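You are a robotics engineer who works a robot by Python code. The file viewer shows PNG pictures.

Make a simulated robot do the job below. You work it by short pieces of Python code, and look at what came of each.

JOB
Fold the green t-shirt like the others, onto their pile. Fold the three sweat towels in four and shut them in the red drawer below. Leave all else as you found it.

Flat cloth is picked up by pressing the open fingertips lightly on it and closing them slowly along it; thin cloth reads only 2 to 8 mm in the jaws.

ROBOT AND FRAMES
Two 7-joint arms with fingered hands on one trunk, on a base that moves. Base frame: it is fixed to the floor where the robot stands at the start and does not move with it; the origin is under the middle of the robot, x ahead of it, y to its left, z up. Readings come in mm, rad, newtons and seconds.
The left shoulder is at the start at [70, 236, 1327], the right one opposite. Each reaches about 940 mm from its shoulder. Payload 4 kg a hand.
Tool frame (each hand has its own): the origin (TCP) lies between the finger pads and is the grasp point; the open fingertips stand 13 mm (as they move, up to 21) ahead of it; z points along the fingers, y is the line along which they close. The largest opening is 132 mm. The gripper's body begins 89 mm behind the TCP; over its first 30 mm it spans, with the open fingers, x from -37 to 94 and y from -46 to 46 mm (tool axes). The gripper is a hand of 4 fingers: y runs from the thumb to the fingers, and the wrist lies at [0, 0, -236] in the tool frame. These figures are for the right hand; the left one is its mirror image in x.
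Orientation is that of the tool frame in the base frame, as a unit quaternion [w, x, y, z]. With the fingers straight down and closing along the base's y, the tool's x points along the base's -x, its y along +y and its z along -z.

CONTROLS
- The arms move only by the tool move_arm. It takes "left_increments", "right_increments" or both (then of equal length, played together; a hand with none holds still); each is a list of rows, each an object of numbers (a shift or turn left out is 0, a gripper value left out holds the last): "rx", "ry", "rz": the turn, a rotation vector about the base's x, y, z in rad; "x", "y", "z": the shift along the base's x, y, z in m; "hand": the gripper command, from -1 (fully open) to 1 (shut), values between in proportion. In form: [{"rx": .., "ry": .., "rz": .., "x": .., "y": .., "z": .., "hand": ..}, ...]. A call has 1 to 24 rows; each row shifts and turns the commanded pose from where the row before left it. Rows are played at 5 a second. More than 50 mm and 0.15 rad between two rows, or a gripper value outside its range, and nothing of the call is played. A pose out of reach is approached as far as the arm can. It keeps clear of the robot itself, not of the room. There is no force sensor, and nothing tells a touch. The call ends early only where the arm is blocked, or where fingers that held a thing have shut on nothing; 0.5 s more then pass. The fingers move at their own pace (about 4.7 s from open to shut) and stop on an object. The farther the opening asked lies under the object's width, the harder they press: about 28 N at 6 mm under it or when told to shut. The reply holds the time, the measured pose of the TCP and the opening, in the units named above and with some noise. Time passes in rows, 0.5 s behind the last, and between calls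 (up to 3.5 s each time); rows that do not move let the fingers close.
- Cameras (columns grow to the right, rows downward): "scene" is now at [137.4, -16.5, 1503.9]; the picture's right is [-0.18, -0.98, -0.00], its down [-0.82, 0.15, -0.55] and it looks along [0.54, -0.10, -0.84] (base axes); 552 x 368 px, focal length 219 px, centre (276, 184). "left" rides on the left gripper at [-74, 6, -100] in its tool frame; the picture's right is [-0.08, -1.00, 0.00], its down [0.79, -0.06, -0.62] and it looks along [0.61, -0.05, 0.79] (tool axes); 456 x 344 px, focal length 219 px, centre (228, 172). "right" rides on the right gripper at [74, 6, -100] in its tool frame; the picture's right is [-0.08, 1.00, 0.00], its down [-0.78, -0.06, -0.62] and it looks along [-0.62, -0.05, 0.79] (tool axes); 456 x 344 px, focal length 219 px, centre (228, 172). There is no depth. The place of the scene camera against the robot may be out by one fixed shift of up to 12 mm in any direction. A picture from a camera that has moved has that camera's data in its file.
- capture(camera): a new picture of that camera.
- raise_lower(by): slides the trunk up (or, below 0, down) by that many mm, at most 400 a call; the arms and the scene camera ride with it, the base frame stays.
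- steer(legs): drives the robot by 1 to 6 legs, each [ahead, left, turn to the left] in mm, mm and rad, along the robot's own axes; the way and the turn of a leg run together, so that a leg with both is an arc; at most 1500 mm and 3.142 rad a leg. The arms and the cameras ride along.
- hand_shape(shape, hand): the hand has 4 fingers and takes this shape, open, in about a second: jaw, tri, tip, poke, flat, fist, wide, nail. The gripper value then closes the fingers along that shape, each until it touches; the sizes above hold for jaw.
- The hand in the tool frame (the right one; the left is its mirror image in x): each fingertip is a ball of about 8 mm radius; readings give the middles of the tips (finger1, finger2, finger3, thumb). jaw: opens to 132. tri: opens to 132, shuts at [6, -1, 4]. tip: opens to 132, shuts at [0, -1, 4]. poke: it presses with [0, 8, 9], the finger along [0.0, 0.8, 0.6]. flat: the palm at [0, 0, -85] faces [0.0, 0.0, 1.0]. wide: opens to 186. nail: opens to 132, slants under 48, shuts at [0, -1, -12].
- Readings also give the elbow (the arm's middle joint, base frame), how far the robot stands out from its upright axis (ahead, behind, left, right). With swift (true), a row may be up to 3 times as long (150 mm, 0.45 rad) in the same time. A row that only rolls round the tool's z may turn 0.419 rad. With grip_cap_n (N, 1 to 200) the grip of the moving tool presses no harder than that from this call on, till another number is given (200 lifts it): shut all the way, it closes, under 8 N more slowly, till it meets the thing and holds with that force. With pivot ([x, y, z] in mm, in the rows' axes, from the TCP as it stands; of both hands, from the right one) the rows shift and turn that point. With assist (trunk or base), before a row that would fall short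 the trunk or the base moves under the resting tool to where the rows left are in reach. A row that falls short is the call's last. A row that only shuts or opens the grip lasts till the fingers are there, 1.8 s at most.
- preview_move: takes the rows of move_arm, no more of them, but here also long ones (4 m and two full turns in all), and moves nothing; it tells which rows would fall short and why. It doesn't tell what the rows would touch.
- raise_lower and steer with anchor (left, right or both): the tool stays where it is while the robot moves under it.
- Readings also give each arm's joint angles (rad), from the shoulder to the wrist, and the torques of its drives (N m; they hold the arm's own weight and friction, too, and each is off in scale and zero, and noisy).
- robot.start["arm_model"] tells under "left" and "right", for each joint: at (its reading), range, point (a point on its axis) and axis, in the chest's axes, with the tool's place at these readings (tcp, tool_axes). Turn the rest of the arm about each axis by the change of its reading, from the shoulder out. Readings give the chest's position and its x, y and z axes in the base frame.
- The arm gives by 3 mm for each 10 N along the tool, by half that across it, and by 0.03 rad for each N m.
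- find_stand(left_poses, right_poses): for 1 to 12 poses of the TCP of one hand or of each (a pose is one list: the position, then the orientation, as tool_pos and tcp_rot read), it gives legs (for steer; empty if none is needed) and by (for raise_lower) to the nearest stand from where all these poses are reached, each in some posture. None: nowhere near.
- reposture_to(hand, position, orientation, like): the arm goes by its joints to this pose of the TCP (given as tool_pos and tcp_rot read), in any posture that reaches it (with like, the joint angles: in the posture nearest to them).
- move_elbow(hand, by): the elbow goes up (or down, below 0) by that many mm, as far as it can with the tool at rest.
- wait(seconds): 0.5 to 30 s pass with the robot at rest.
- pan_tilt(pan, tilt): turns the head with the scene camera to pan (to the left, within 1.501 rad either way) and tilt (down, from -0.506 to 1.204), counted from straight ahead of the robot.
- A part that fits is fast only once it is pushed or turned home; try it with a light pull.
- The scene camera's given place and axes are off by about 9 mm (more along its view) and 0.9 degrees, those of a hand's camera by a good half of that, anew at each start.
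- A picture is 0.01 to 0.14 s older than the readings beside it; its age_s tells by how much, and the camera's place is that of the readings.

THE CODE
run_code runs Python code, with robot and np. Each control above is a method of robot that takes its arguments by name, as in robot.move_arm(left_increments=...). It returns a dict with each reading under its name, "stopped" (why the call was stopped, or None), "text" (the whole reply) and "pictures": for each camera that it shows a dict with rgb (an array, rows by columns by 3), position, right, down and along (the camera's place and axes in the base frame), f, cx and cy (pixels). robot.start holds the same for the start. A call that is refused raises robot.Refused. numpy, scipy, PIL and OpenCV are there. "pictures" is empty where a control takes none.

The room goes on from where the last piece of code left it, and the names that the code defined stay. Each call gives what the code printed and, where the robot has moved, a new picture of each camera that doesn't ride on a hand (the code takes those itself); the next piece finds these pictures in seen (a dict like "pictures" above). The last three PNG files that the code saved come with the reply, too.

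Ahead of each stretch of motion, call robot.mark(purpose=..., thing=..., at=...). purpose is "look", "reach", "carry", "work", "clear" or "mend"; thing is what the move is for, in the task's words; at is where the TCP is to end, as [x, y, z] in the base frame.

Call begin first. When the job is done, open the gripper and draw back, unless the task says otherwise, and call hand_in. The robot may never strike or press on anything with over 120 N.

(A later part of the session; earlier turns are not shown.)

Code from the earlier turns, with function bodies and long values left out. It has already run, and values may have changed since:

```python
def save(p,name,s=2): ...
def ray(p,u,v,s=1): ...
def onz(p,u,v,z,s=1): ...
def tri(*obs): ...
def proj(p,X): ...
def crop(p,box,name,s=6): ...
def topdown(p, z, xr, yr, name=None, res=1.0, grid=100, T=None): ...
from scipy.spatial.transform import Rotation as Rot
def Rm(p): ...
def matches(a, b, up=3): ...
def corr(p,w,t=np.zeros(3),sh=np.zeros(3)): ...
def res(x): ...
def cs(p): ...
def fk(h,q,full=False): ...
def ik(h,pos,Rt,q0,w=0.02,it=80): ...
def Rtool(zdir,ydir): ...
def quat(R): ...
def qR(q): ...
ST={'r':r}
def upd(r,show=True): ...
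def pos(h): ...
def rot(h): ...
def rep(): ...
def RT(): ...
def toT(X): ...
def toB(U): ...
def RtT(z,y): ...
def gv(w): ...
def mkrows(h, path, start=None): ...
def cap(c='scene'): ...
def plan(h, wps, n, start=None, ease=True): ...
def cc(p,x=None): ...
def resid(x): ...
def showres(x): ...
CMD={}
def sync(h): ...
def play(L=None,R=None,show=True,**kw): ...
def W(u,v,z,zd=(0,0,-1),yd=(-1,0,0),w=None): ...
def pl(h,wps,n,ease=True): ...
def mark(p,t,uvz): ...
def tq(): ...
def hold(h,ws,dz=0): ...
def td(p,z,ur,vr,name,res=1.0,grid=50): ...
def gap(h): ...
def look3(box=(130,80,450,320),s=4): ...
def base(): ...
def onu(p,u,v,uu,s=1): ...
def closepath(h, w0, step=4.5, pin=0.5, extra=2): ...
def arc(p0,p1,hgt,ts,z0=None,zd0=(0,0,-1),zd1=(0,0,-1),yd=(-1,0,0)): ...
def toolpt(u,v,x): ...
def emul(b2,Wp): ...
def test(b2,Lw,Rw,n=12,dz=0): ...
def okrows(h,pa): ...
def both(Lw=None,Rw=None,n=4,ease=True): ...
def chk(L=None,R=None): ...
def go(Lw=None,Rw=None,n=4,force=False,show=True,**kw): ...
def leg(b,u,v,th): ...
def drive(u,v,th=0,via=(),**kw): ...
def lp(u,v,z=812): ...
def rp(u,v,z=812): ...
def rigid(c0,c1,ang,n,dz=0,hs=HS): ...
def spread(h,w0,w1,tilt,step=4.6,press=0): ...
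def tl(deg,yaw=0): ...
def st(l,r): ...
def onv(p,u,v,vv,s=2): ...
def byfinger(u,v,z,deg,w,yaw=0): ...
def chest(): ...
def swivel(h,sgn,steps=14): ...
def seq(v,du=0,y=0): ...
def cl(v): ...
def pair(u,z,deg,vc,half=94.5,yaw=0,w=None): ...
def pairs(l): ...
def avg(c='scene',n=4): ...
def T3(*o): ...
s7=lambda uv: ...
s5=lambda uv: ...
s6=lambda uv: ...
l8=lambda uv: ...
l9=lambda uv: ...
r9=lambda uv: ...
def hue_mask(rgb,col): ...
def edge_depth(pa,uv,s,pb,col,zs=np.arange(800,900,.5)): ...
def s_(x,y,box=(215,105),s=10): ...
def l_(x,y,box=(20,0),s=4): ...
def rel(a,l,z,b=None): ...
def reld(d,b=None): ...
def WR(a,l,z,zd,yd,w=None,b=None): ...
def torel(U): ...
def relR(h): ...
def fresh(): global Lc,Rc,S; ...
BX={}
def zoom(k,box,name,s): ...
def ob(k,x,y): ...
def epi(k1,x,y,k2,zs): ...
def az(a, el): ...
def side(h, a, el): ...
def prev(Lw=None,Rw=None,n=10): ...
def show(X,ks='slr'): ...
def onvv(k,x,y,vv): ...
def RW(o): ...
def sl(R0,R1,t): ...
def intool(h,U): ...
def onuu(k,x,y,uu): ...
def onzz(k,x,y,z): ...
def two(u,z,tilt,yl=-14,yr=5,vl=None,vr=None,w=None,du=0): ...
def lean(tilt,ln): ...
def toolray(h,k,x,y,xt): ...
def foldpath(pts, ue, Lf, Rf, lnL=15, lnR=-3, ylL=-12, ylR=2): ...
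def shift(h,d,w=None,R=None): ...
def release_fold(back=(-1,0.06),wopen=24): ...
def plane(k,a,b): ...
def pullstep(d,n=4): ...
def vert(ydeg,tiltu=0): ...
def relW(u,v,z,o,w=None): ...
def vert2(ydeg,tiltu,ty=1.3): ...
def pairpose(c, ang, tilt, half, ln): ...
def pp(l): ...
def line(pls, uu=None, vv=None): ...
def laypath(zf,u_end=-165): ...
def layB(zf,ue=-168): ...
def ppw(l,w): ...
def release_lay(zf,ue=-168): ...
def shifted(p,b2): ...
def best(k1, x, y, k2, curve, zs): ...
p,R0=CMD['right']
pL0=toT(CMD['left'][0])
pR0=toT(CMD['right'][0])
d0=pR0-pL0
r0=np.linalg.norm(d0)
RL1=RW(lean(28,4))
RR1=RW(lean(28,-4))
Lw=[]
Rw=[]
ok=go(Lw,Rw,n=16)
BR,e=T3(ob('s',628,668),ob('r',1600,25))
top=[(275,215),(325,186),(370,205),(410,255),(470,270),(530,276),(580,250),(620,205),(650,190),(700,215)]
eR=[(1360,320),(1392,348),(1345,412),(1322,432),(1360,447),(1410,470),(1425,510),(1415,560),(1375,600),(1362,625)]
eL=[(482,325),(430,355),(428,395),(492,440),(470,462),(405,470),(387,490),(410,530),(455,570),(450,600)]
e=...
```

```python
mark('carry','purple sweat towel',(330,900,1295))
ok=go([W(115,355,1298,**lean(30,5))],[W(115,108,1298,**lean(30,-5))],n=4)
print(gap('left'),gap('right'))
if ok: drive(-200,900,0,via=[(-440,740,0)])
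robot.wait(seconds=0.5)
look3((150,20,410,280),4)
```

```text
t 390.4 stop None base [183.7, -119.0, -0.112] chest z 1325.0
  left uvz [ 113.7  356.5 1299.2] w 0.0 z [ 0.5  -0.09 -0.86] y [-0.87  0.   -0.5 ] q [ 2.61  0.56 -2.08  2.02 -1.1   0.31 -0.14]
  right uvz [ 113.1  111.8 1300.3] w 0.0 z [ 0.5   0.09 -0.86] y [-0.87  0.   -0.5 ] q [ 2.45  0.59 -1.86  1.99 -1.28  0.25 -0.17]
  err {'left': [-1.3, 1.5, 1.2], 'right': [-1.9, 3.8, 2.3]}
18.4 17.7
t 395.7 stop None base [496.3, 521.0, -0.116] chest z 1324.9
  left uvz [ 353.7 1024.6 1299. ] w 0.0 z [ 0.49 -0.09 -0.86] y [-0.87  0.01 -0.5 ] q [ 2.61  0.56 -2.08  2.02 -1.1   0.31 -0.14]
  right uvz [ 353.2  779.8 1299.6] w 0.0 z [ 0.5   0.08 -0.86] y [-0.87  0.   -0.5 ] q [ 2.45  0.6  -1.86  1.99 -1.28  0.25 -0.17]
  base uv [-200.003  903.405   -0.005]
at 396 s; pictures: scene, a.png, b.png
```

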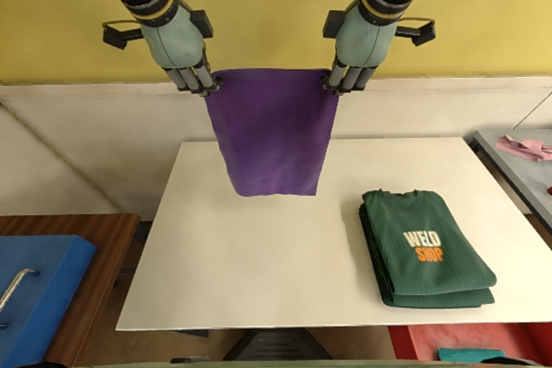

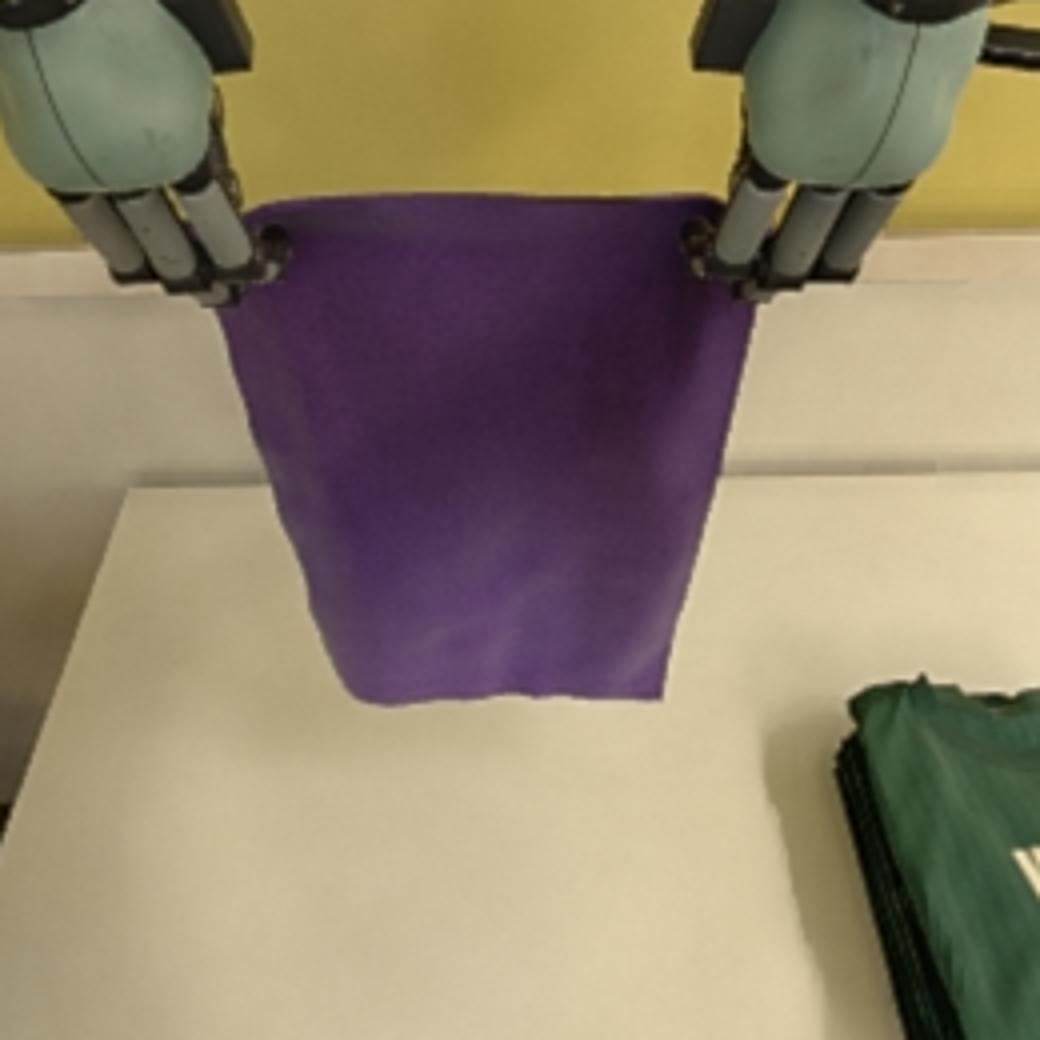

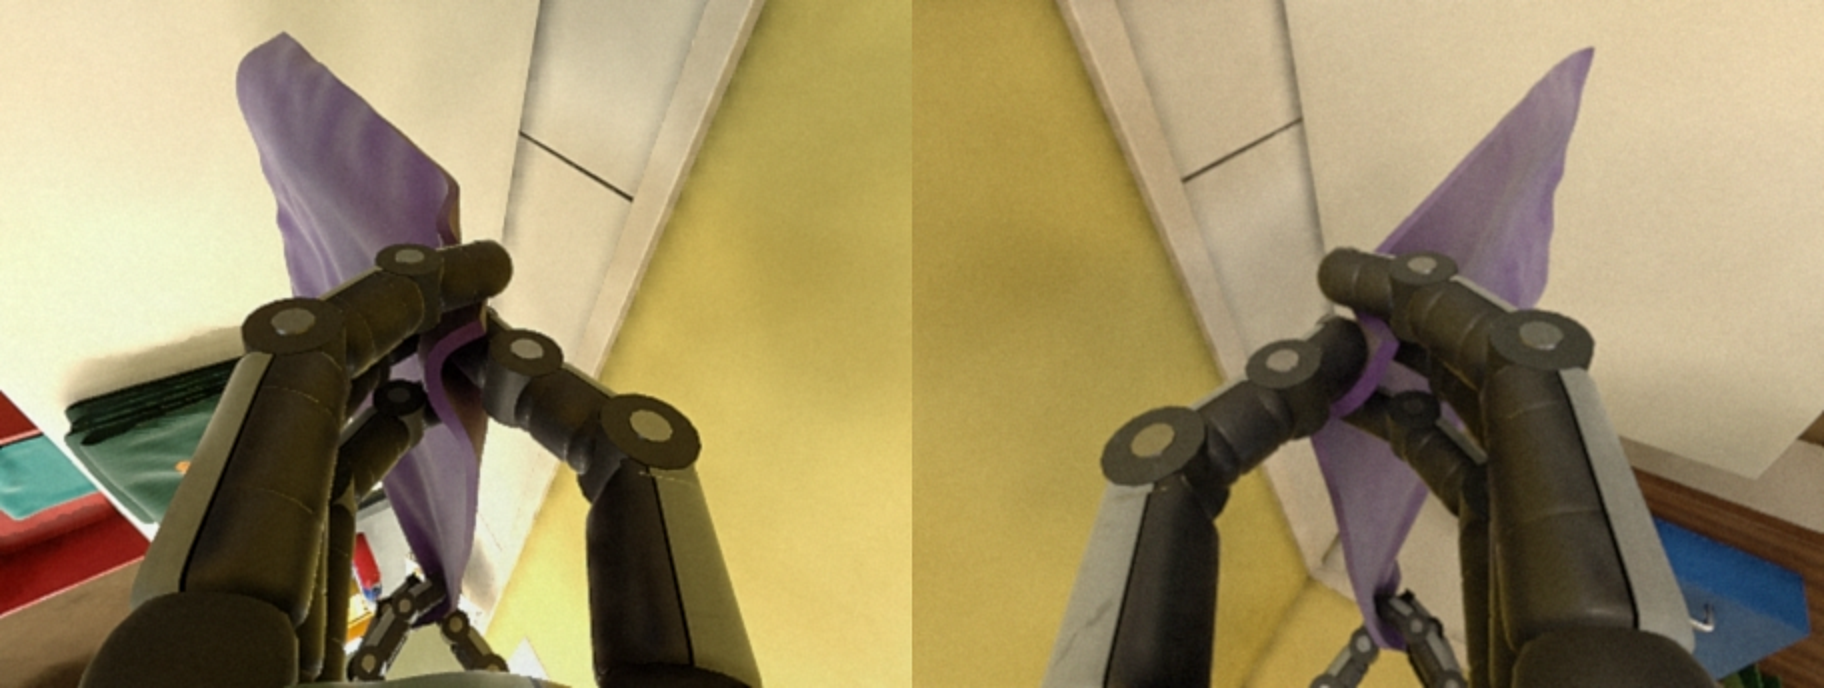

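```python
vL,vR=1023,779
u0=250; zc=1177
pts=[(u0+22,zc+45,24),(u0,zc+6,18),(u0+45,zc-12,14),(u0+100,zc-50,12),(u0+160,zc-112,14),(u0+225,zc-182,20),(u0+258,zc-222,26)]
Lw=[W(u,vL,z,**lean(t,7)) for u,z,t in pts]; Rw=[W(u,vR,z,**lean(t,-7)) for u,z,t in pts]
r=prev(Lw,Rw,18)
mark('work','purple sweat towel, first fold',(u0+258,900,955))
ok=go(Lw[:2],Rw[:2],n=7,show=False)
ok=ok and go(Lw[2:],Rw[2:],n=16)
print(gap('left'),gap('right'))
look3((150,80,410,300),4)
```

```text
18 ['every row is in reach']
t 405.9 stop None base [496.2, 520.9, -0.116] chest z 1324.0
  left uvz [ 507.3 1019.8  954.8] w 0.0 z [ 0.43 -0.12 -0.9 ] y [-0.9   0.   -0.43] q [ 1.75  0.39 -2.17  1.44 -0.74 -0.1  -0.52]
  right uvz [507.4 778.2 954.2] w 0.0 z [ 0.43  0.12 -0.9 ] y [-0.9  -0.   -0.43] q [ 1.75  0.39 -2.17  1.44 -0.74 -0.1  -0.53]
  err {'left': [-0.7, -3.2, -0.2], 'right': [-0.6, -0.8, -0.8]}
18.4 18.3
at 406 s; pictures: scene, a.png, b.png
```

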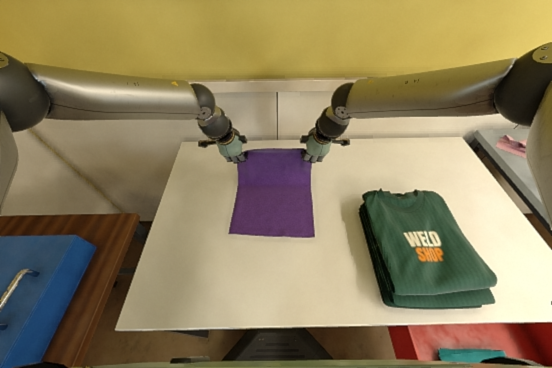

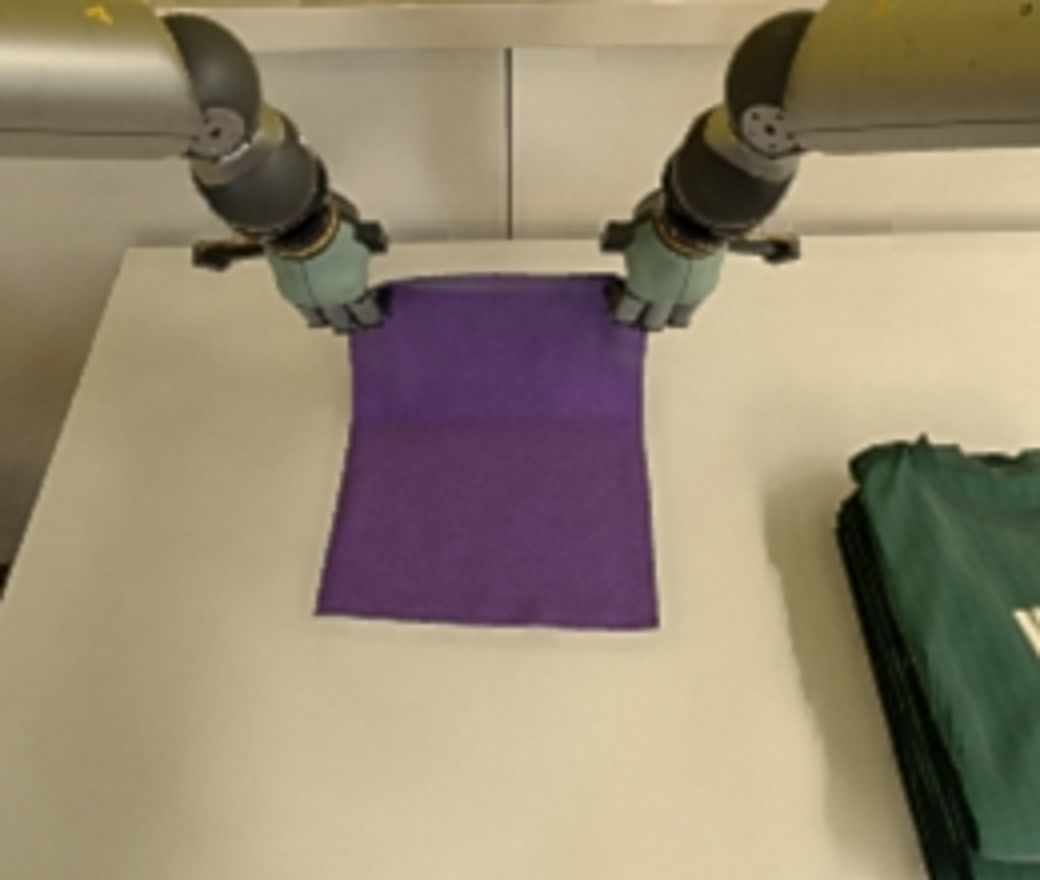

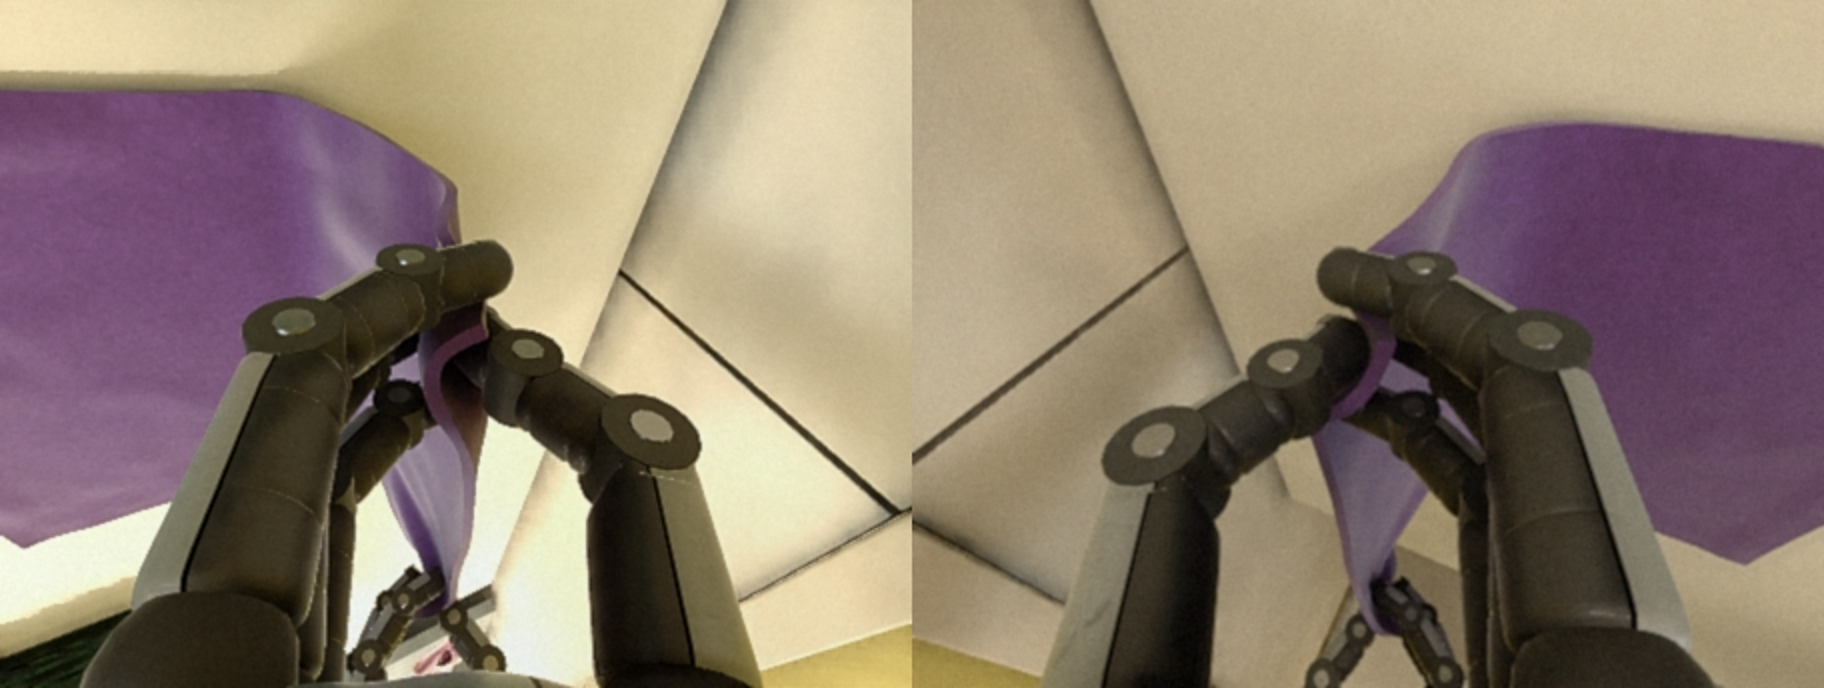

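```python
BX['s']=((150,80),4); BX['l']=((0,0),2); BX['r']=((-456,0),2)
print('NL',onzz('s',314,613,808),onzz('r',1745,563,808))
print('NR',onzz('s',659,628,808),onzz('l',24,548,808))
print('left side',onzz('l',0,91,808),onzz('l',250,91,808),onzz('s',350,430,808))
print('right side',onzz('r',1820,146,808),onzz('r',1600,124,808),onzz('s',645,440,808))
p,a,b,_=ob('l',485,326);o_,d_=ray(p,a,b)
for t in (90,100,110): print('L corner',intool('left',toT(o_+t*d_)))
p,a,b,_=ob('r',1392,345);o_,d_=ray(p,a,b)
for t in (90,100,110): print('R corner',intool('right',toT(o_+t*d_)))
```

```text
NL [ 274. 1063.  808.] [ 271. 1065.  808.]
NR [255. 768. 808.] [251. 756. 808.]
left side [ 389. 1048.  808.] [ 472. 1044.  808.] [ 469. 1050.  808.]
right side [384. 761. 808.] [460. 759. 808.] [451. 758. 808.]
L corner [-25.  -3. -28.]
L corner [-19.  -4. -20.]
L corner [-13.  -5. -12.]
R corner [ 25.  10. -26.]
R corner [ 19.  10. -18.]
R corner [ 12.  10. -10.]
at 406 s; pictures: none, as the robot has not moved
```

```python
ue=263.5
Lw,Rw=foldpath([(200,155,31),(152,153,38),(105,130,44),(62,92,48),(33,57,50),(20,36,50)],ue,(291.3,1034),(275.7,791.5),lnL=7,lnR=-7,ylL=-13,ylR=7)
mark('work','purple sweat towel, first fold',(283,913,841))
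ok=go(Lw,Rw,n=14); print(ok,gap('left'),gap('right'))
look3((150,80,410,300),4)
```

```text
t 409.3 stop None base [496.2, 520.9, -0.116] chest z 1324.6
  left uvz [ 290.9 1032.6  841.1] w 0.0 z [ 0.74 -0.17 -0.65] y [-0.63  0.14 -0.76] q [ 1.21  0.71 -2.4   2.05  0.67 -1.05 -1.75]
  right uvz [274.9 790.3 840.5] w 0.0 z [ 0.76  0.09 -0.64] y [-0.64 -0.07 -0.76] q [ 1.31  0.49 -2.57  2.05  0.74 -1.28 -1.53]
  err {'left': [-0.4, -1.4, 0.1], 'right': [-0.8, -1.2, -0.5]}
True 18.4 18.3
at 409 s; pictures: scene, a.png, b.png
```

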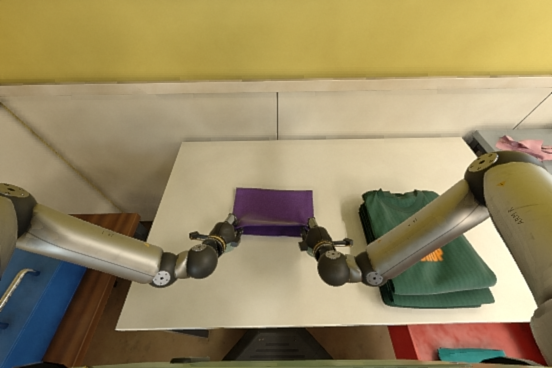

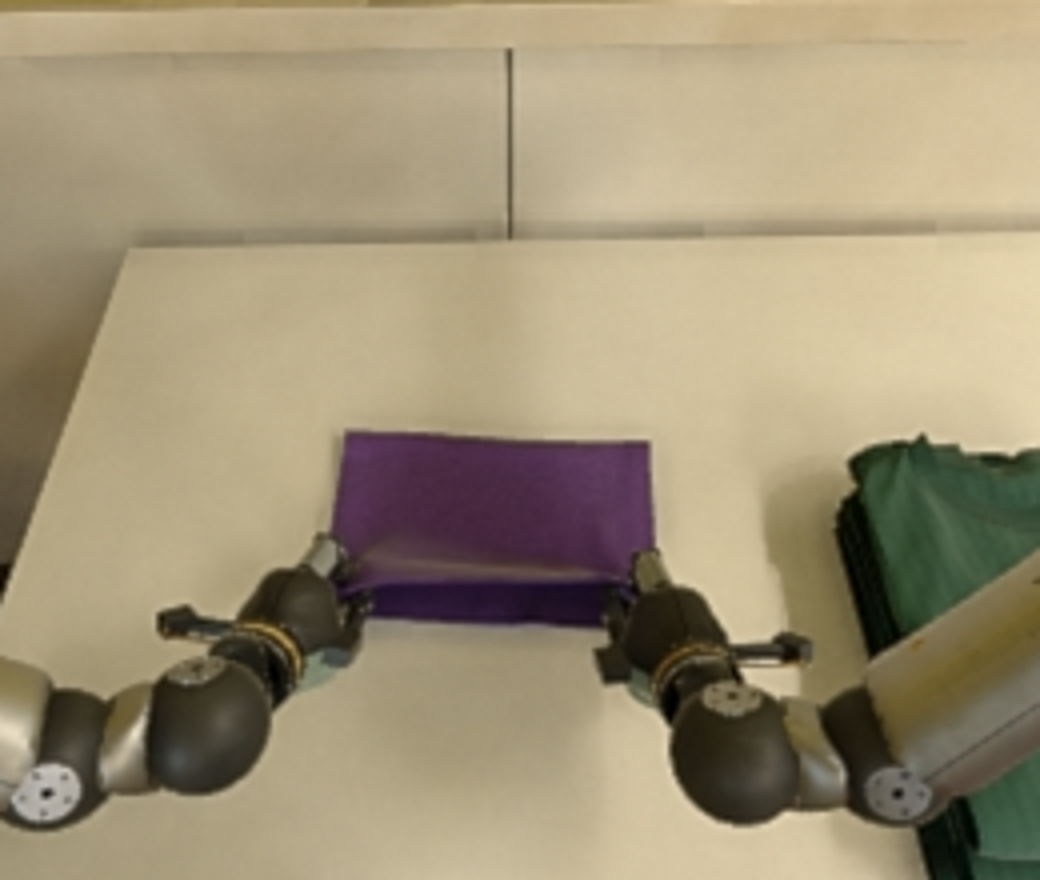

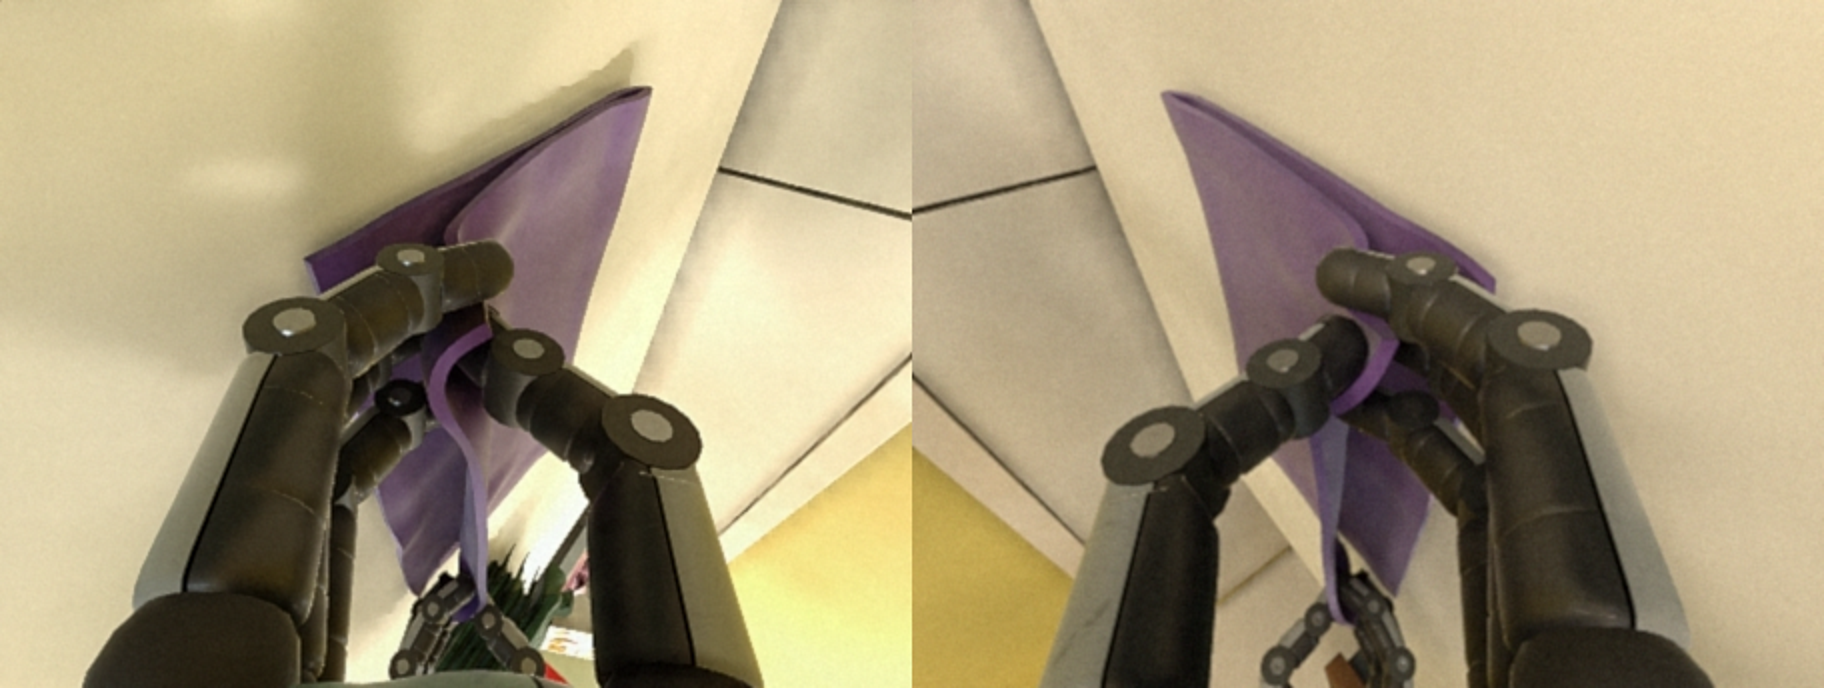

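```python
print('fold L',onzz('s',346,432,812),'fold R',onzz('s',650,441,812),'NL',onzz('l',305,260,807),onzz('r',1395,596,807),'NR',onzz('r',1495,280,807),onzz('l',412,597,807))
def release_fold2(wopen=24):
    out={}
    for h,sg in(('left',1),('right',-1)):
        o=[shift(h,(0,0,dz),w) for dz,w in((1,8),(2,14),(3,20),(4,wopen),(4,wopen))]
        for d,dz in((8,4),(18,5),(30,7),(42,12),(52,28),(54,55)): o.append(shift(h,(-d,(0.06+0.1*sg)*d,dz),wopen))
        out[h]=o
    return out['left'],out['right']
L,R=release_fold2()
def chain(h,first,wps,n):
    while True:
        p=plan(h,wps,n,first[-1][:2],ease=False)
        rows=mkrows(h,p,first[-1][:2])
        if all(np.linalg.norm([r['x'],r['y'],r['z']])<0.049 and np.linalg.norm([r['rx'],r['ry'],r['rz']])<0.148 for r in rows): return first+p
        n+=1
Lw=[W(265,1050,940,w=50,**tl(35,5)),W(295,1030,960,w=76,**tl(12,50))]
Rw=[W(270,770,945,w=50,**tl(35,25)),W(390,760,965,w=76,**tl(8,60))]
L2=chain('left',L,Lw,11); R2=chain('right',R,Rw,11); print(len(L2),len(R2),chk(L2,R2))
```

```text
fold L [ 463. 1054.  812.] fold R [447. 755. 812.] NL [ 270. 1058.  807.] [ 275. 1064.  807.] NR [257. 768. 807.] [251. 757. 807.]
['left hand would fall short: row 20, 21, 22 (row 20: joint 6 at its end (1 is at the shoulder); short by 5.0 mm and 0.105 rad; another posture of the arm reaches the last pose; with assist the robot looks for a place from which the rows are in reach)', "right hand would fall short: row 13 (row 13: the arm can't take that pose from this posture; short by 16.0 mm and 0.087 rad; another posture of the arm reaches the last pose; with assist the robot looks for a place from which the rows are in reach)"]
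22 22 False
at 409 s; pictures: scene
```

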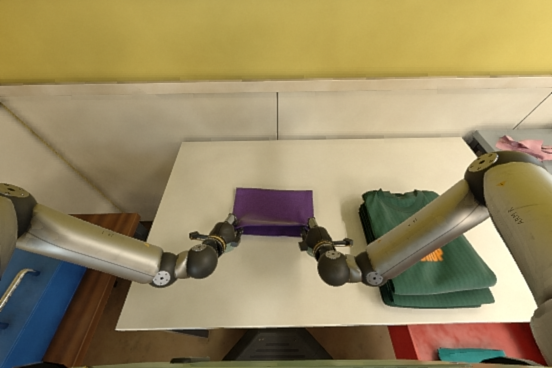

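```python
cands=[
 ([W(290,1050,935,w=40,**tl(42,-10)),W(340,1050,960,w=60,**tl(20,0)),W(320,1030,965,w=76,**tl(10,55))],
  [W(285,775,935,w=40,**tl(42,7)),W(370,760,960,w=60,**tl(20,10)),W(410,760,965,w=76,**tl(8,60))]),
 ([W(275,1060,925,w=40,**tl(36,-13)),W(310,1060,950,w=60,**tl(15,-5)),W(310,1030,960,w=76,**tl(8,55))],
  [W(275,770,925,w=40,**tl(36,7)),W(350,750,950,w=60,**tl(15,10)),W(410,760,960,w=76,**tl(8,60))])]
for Lw,Rw in cands:
    L2=chain('left',L,Lw,12); R2=chain('right',R,Rw,12); print(len(L2),len(R2),chk(L2,R2))
```

```text
["right hand would fall short: row 17, 18, 19, 20, 21, 22, 23 (row 17: the arm would meet the robot's body; short by 9.0 mm and 0.105 rad; another posture of the arm reaches the last pose; with assist the robot looks for a place from which the rows are in reach)"]
23 23 False
["right hand would fall short: row 17, 18, 19, 20, 21, 22, 23 (row 17: the arm would meet the robot's body; short by 14.0 mm and 0.122 rad; another posture of the arm reaches the last pose; with assist the robot looks for a place from which the rows are in reach)"]
23 23 False
at 409 s; pictures: scene
```

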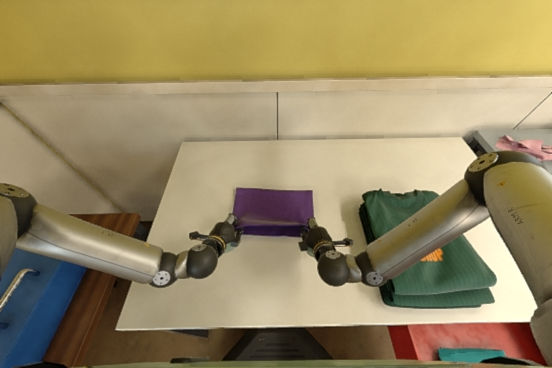

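```python
def release_fold3(yl,yr,t0=50,wopen=24):
    out={}
    for h,sg,yw in(('left',1,yl),('right',-1,yr)):
        p=toT(CMD[h][0]); o=[]
        for d,dz,dt,w in((0,1,0,8),(0,2,0,14),(0,3,0,20),(0,4,1,wopen),(2,4,2,wopen),(9,4,4,wopen),(18,5,7,wopen),(29,7,11,wopen),(40,13,15,wopen),(46,30,19,wopen),(42,55,22,32)):
            o.append(W(p[0]-d,p[1]+(0.06+0.1*sg)*d,p[2]+dz,w=w,**tl(t0-dt,yw)))
        out[h]=o
    return out['left'],out['right']
L,R=release_fold3(-13,7)
Lw=[W(275,1055,930,w=50,**tl(18,0)),W(300,1030,955,w=76,**tl(9,55))]
Rw=[W(300,765,930,w=50,**tl(18,15)),W(395,760,955,w=76,**tl(8,60))]
L2=chain('left',L,Lw,11); R2=chain('right',R,Rw,11); print(len(L2),len(R2),chk(L2,R2))
```

```text
["right hand would fall short: row 14, 15, 16, 17, 18, 19, 20, 21, 22 (row 14: the arm would meet the robot's body; short by 19.0 mm and 0.087 rad; another posture of the arm reaches the last pose; with assist the robot looks for a place from which the rows are in reach)"]
22 22 False
at 409 s; pictures: scene
```

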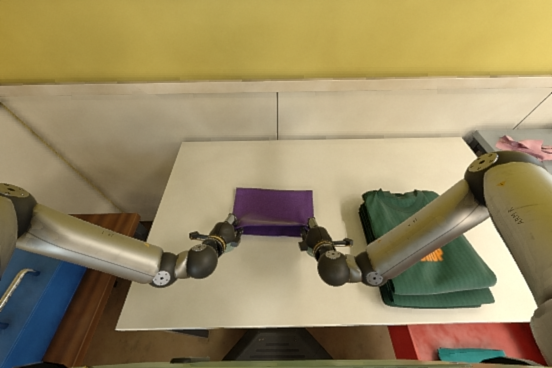

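```python
swivel('right',1,8); print(); swivel('right',-1,10)
print(chk(L,R))
```

```text
[ 1.31  0.49 -2.57  2.05  0.74 -1.28 -1.53] elbow [ 165.  518. 1219.] j5 [  86.  692. 1011.]
[ 1.21  0.55 -2.47  2.04  0.86 -1.25 -1.75] elbow [ 145.  500. 1194.] j5 [  74.  692. 1000.]
[ 1.08  0.62 -2.33  2.04  0.93 -1.2  -1.96] elbow [ 118.  483. 1167.] j5 [ 62. 696. 992.]
[ 0.93  0.68 -2.15  2.04  0.96 -1.15 -2.13] elbow [  87.  469. 1140.] j5 [ 51. 702. 986.]
[ 0.77  0.72 -1.96  2.04  0.96 -1.11 -2.28] elbow [  54.  460. 1115.] j5 [ 43. 709. 982.]
[ 0.6   0.73 -1.76  2.04  0.94 -1.06 -2.41] elbow [  19.  457. 1091.] j5 [ 36. 715. 980.]
[ 0.42  0.73 -1.55  2.04  0.9  -1.01 -2.53] elbow [ -17.  459. 1070.] j5 [ 31. 722. 979.]
[ 0.25  0.69 -1.34  2.04  0.85 -0.97 -2.65] elbow [ -54.  468. 1049.] j5 [ 26. 729. 979.]

[ 1.31  0.49 -2.57  2.05  0.74 -1.28 -1.53] elbow [ 165.  518. 1219.] j5 [  86.  692. 1011.]
[ 1.39  0.43 -2.63  2.06  0.58 -1.3  -1.3 ] elbow [ 179.  534. 1240.] j5 [  98.  696. 1023.]
[ 1.45  0.38 -2.65  2.07  0.4  -1.31 -1.08] elbow [ 189.  550. 1257.] j5 [ 108.  703. 1035.]
[ 1.49  0.34 -2.66  2.08  0.21 -1.32 -0.86] elbow [ 197.  564. 1271.] j5 [ 117.  713. 1045.]
[ 1.52  0.29 -2.66  2.08  0.01 -1.32 -0.64] elbow [ 203.  580. 1281.] j5 [ 122.  726. 1054.]
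[ 1.54  0.24 -2.65  2.08 -0.19 -1.32 -0.42] elbow [ 208.  597. 1288.] j5 [ 126.  741. 1060.]
[ 1.56  0.18 -2.65  2.07 -0.38 -1.32 -0.2 ] elbow [ 212.  617. 1293.] j5 [ 127.  758. 1064.]
[ 1.57  0.11 -2.66  2.06 -0.56 -1.3   0.03] elbow [ 215.  641. 1297.] j5 [ 125.  775. 1066.]
[ 1.58  0.02 -2.68  2.05 -0.72 -1.28  0.26] elbow [ 216.  672. 1301.] j5 [ 120.  791. 1065.]
[ 1.6  -0.09 -2.73  2.04 -0.86 -1.25  0.5 ] elbow [ 214.  710. 1305.] j5 [ 111.  806. 1061.]
True
at 409 s; pictures: scene
```

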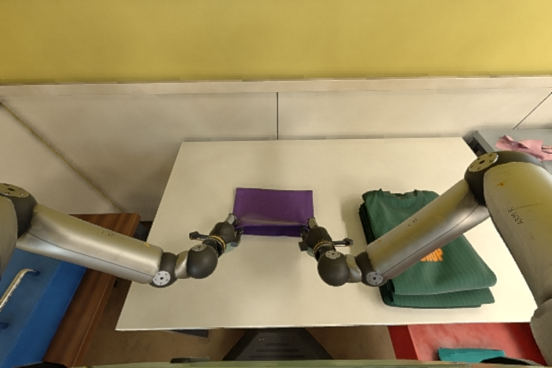

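```python
mark('clear','purple sweat towel',(240,913,930))
Lw=[W(275,1055,930,w=50,**tl(18,0)),W(295,1030,955,w=76,**tl(9,55))]
L2=chain('left',L,Lw,10)
R2=R+[W(245,780,925,w=50,**tl(26,7))]
if chk(L2,R2): play(L2,R2)
print(toT(ST['r']['right_elbow']).round(0))
look3((150,80,410,300),4)
```

```text
Traceback (most recent call last):
  File "code173", line 6, in <module>
    if chk(L2,R2): play(L2,R2)
       ~~~^^^^^^^
  File "code40", line 14, in chk
    r=robot.preview_move(**rows); ok='every row is in reach' in r
Refused: give rows for one hand, or as many for the one as for the other
at 409 s; pictures: none, as the robot has not moved
```

```python
def pad(L,R):
    n=max(len(L),len(R)); f=lambda p:list(p)+[(p[-1][0],p[-1][1],None)]*(n-len(p)); return f(L),f(R)
L2,R2=pad(L2,R+[W(245,780,925,w=50,**tl(27,7)),W(262,775,945,w=76,**tl(27,7))])
if chk(L2,R2): play(L2,R2)
print(toT(ST['r']['right_elbow']).round(0))
look3((150,80,410,300),4)
```

```text
t 415.2 stop None base [496.2, 520.9, -0.116] chest z 1324.1
  left uvz [ 294.6 1028.9  954.8] w 75.0 z [ 0.09  0.13 -0.99] y [-0.57 -0.81 -0.16] q [ 1.78  0.38 -2.03  1.87 -1.27 -0.03  0.85]
  right uvz [261.5 773.2 945.4] w 76.2 z [ 0.45  0.06 -0.89] y [-0.89 -0.11 -0.45] q [-0.12 -0.16 -0.07  2.3  -0.7  -1.75 -2.59]
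  err {'left': [-0.4, -1.1, -0.2], 'right': [-0.5, -1.8, 0.4]}
[-143.  723.  981.]
at 415 s; pictures: scene, a.png, b.png
```

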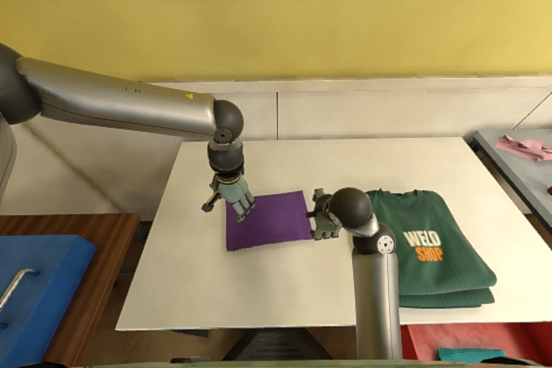

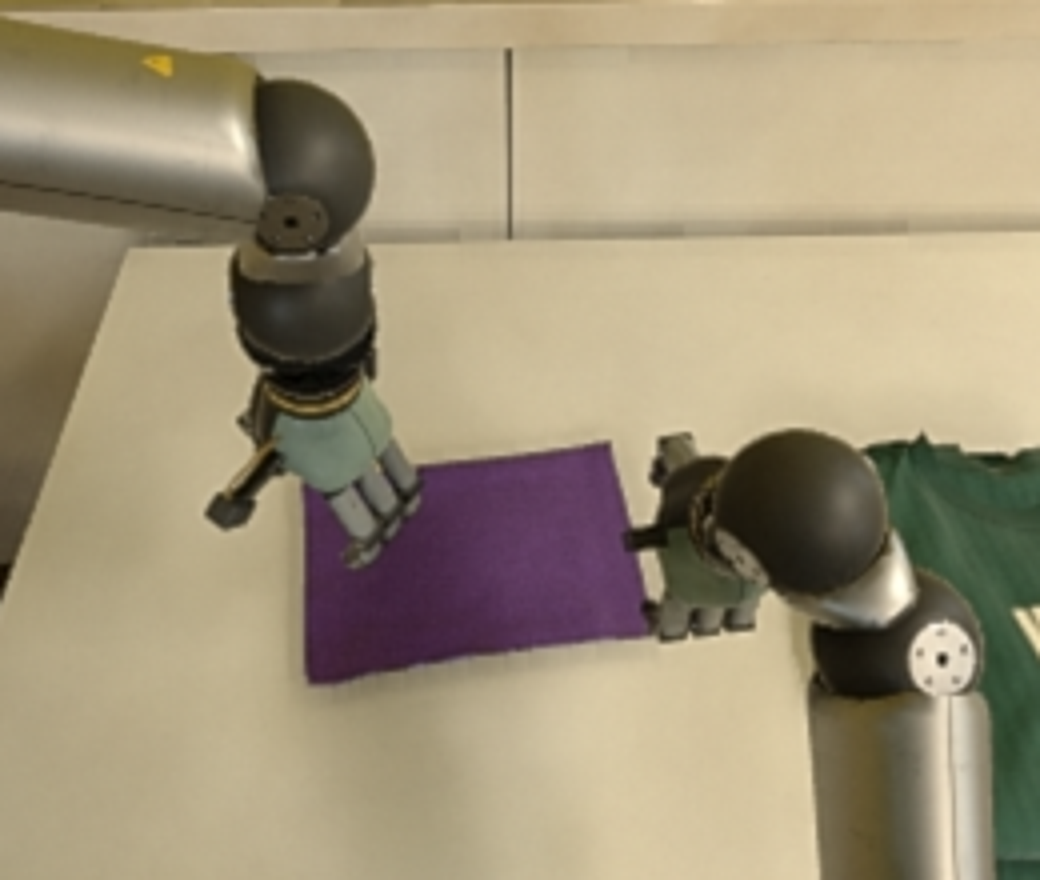

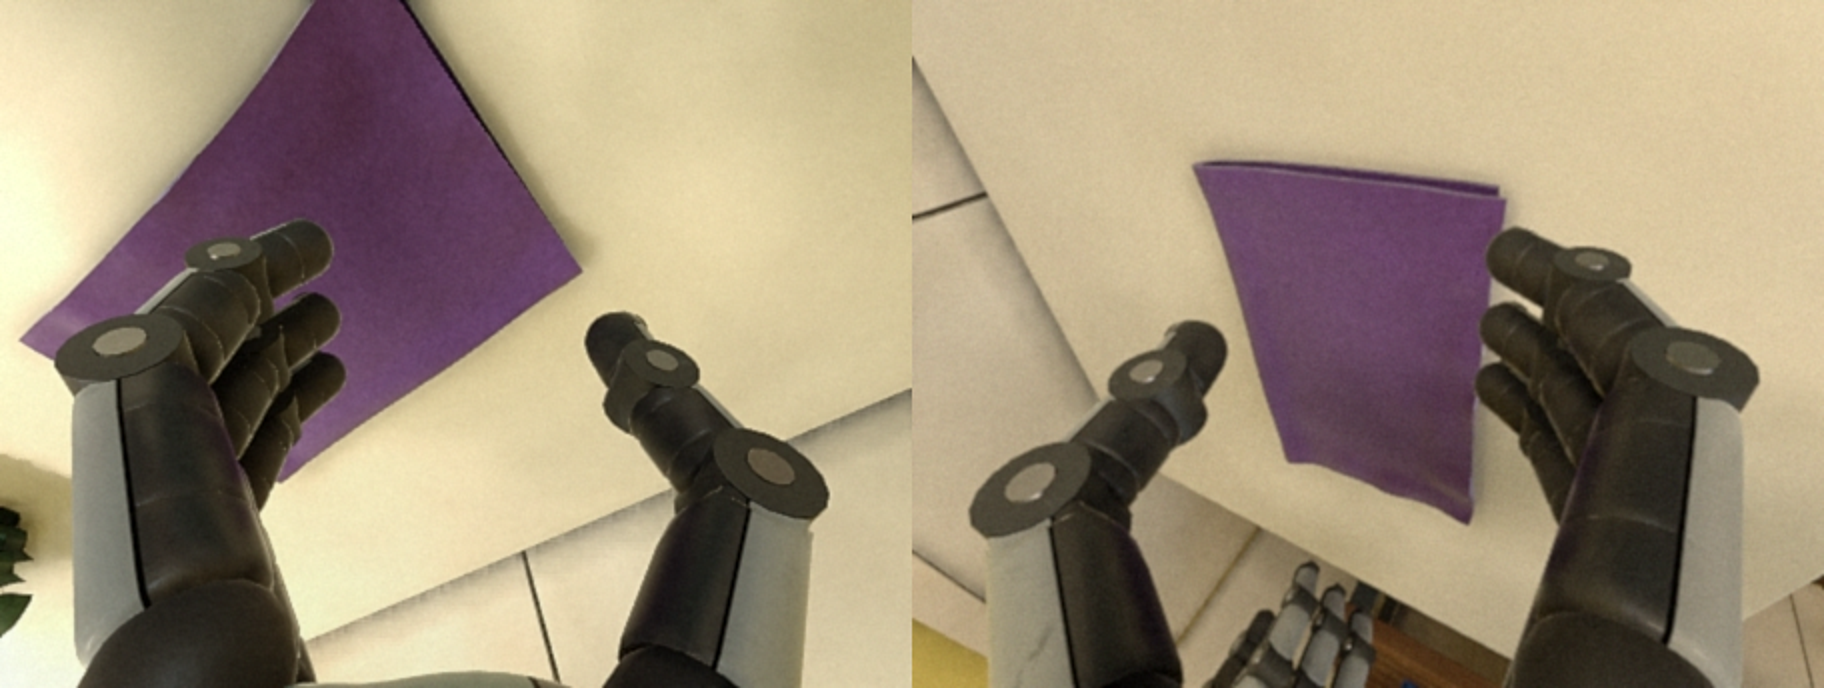

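```python
BX['s']=((150,80),4); BX['l']=((0,0),2); BX['r']=((-456,0),2)
print('NL',onzz('s',307,684,810),onzz('r',1470,525,810))
print('NR',onzz('l',20,340,810),onzz('r',1503,196,810))
print('FL',onzz('l',582,271,811),onzz('r',1287,463,811))
print('FR',onzz('s',610,443,811),onzz('r',1194,164,811))
def jpath(h,Wp,q0):
    c,C=chest(); q,e1,e2,el=ik(h,C.T@(Wp[0]-c),C.T@Wp[1],q0); print('q',q.round(2),e1,e2)
    qa=np.array(ST['r'][h+'_joint angles'])
    for t in np.linspace(0,1,7):
        p,R_,pts,ax=fk(h,qa+t*(q-qa),True); print('  tcp',toT(c+C@p).round(0),'z',(RT().T@C@R_[:,2]).round(2),'elbow',toT(c+C@pts[3]).round(0),'wrist',toT(c+C@pts[5]).round(0))
    return q
Wp=W(385,800,990,**tl(8,70))
q=jpath('right',Wp,[1.51,0.66,-1.59,1.7,-1.38,-0.04,-1.67])
```

```text
NL [ 209. 1062.  810.] [ 210. 1066.  810.]
NR [246. 770. 810.] [251. 771. 810.]
FL [ 406. 1085.  811.] [ 409. 1107.  811.]
FR [445. 794. 811.] [451. 793. 811.]
q [ 1.8   0.41 -2.02  1.54 -1.07  0.24 -1.64] 0.0 0.0
  tcp [258. 774. 947.] z [ 0.45  0.05 -0.89] elbow [-143.  725.  981.] wrist [ 152.  761. 1158.]
  tcp [ 341.  947. 1069.] z [ 0.69  0.39 -0.61] elbow [-36. 702. 991.] wrist [ 177.  854. 1212.]
  tcp [ 311. 1091. 1130.] z [ 0.58  0.69 -0.43] elbow [  61.  677. 1034.] wrist [ 173.  929. 1233.]
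  tcp [ 258. 1153. 1092.] z [ 0.34  0.79 -0.51] elbow [ 138.  650. 1104.] wrist [ 177.  966. 1213.]
  tcp [ 257. 1108. 1007.] z [ 0.17  0.66 -0.73] elbow [ 187.  620. 1193.] wrist [ 218.  952. 1181.]
  tcp [316. 975. 958.] z [ 0.09  0.39 -0.92] elbow [ 206.  588. 1291.] wrist [ 294.  884. 1175.]
  tcp [385. 800. 990.] z [ 0.05  0.13 -0.99] elbow [ 191.  553. 1388.] wrist [ 374.  769. 1224.]
at 415 s; pictures: none, as the robot has not moved
```

```python
swivel('right',-1,20)
```

```text
[-0.12 -0.16 -0.07  2.3  -0.7  -1.75 -2.59] elbow [-143.  725.  981.] j5 [ 105.  715. 1115.]
[-0.12 -0.04 -0.18  2.31 -0.46 -1.74 -2.67] elbow [-143.  686.  977.] j5 [ 101.  719. 1114.]
[-0.1   0.08 -0.28  2.31 -0.22 -1.73 -2.76] elbow [-137.  649.  976.] j5 [  97.  725. 1114.]
[-0.06  0.19 -0.39  2.31  0.02 -1.73 -2.84] elbow [-125.  615.  980.] j5 [  94.  731. 1113.]
[-0.01  0.29 -0.51  2.31  0.26 -1.73 -2.93] elbow [-109.  583.  987.] j5 [  92.  737. 1112.]
[ 0.06  0.38 -0.64  2.31  0.49 -1.74 -3.01] elbow [-87. 556. 997.] j5 [  91.  743. 1111.]
[ 0.15  0.46 -0.77  2.3   0.71 -1.76 -3.08] elbow [ -61.  533. 1011.] j5 [  91.  749. 1110.]
[ 0.26  0.53 -0.92  2.29  0.93 -1.78 -3.15] elbow [ -33.  514. 1027.] j5 [  91.  754. 1108.]
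[ 0.39  0.58 -1.08  2.28  1.14 -1.8  -3.21] elbow [  -3.  500. 1047.] j5 [  92.  759. 1107.]
[ 0.53  0.61 -1.25  2.27  1.33 -1.83 -3.26] elbow [  27.  490. 1070.] j5 [  93.  762. 1105.]
[ 0.68  0.63 -1.43  2.25  1.51 -1.87 -3.29] elbow [  58.  486. 1095.] j5 [  95.  765. 1103.]
[ 0.83  0.63 -1.61  2.24  1.68 -1.91 -3.31] elbow [  87.  486. 1123.] j5 [  97.  767. 1101.]
[ 0.99  0.61 -1.8   2.23  1.84 -1.96 -3.32] elbow [ 116.  491. 1154.] j5 [ 100.  767. 1099.]
[ 1.15  0.57 -1.99  2.21  2.   -2.   -3.31] elbow [ 143.  503. 1187.] j5 [ 103.  767. 1096.]
[ 1.3   0.5  -2.18  2.2   2.15 -2.06 -3.29] elbow [ 168.  522. 1222.] j5 [ 106.  765. 1094.]
[ 1.43  0.4  -2.36  2.19  2.31 -2.11 -3.25] elbow [ 189.  550. 1258.] j5 [ 110.  763. 1091.]
[ 1.55  0.28 -2.54  2.17  2.47 -2.16 -3.19] elbow [ 206.  586. 1292.] j5 [ 114.  759. 1089.]
[ 1.64  0.14 -2.7   2.16  2.63 -2.21 -3.12] elbow [ 215.  632. 1321.] j5 [ 117.  755. 1087.]
[ 1.71 -0.03 -2.86  2.15  2.79 -2.25 -3.04] elbow [ 216.  684. 1343.] j5 [ 121.  751. 1086.]
[ 1.75 -0.2  -3.01  2.15  2.95 -2.28 -2.95] elbow [ 208.  739. 1355.] j5 [ 124.  746. 1086.]
at 415 s; pictures: none, as the robot has not moved
```

```python
Wp=W(385,790,965,**tl(8,70))
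mark('reach','purple sweat towel, middle line',(385,790,965))
qq=Rot.from_matrix(Wp[1]).as_quat(); qq=[float(qq[3]),float(qq[0]),float(qq[1]),float(qq[2])]
try:
    r=robot.reposture_to(hand='right',position=[float(a) for a in Wp[0]],orientation=qq,like=[1.7,0.45,-1.9,1.55,-1.15,0.15,-1.65]); upd(r); sync('right'); print(r['text'][:300])
except robot.Refused as e: print('REFUSED',e)
look3((150,80,410,300),4)
```

```text
t 420.2 stop None base [496.2, 520.9, -0.116] chest z 1326.1
  left uvz [ 294.5 1028.4  955. ] w 75.0 z [ 0.09  0.13 -0.99] y [-0.57 -0.81 -0.16] q [ 1.77  0.38 -2.03  1.87 -1.27 -0.04  0.85]
  right uvz [385.2 789.6 964.6] w 76.2 z [ 0.05  0.14 -0.99] y [-0.34 -0.93 -0.14] q [ 1.68  0.46 -1.9   1.53 -1.15  0.13 -1.71]
time_s: 420.2
left_tool_pos: [1001.6, 590.4, 955.0]
left_tcp_rot: [-0.074, 0.933, -0.352, 0.026]
left_gripper_width: 75.0
left_shape: jaw
left_fingertips: [[-22.7, 46.1, 5.1], [0.0, 44.6, 4.9], [23.0, 45.1, 5.1], [0.0, -46.1, 3.4]]
left_joint angles: [1.772, 0.382, -2.028, 1.873, -1.272, -0.037, 0.8
at 420 s; pictures: scene, a.png, b.png
```

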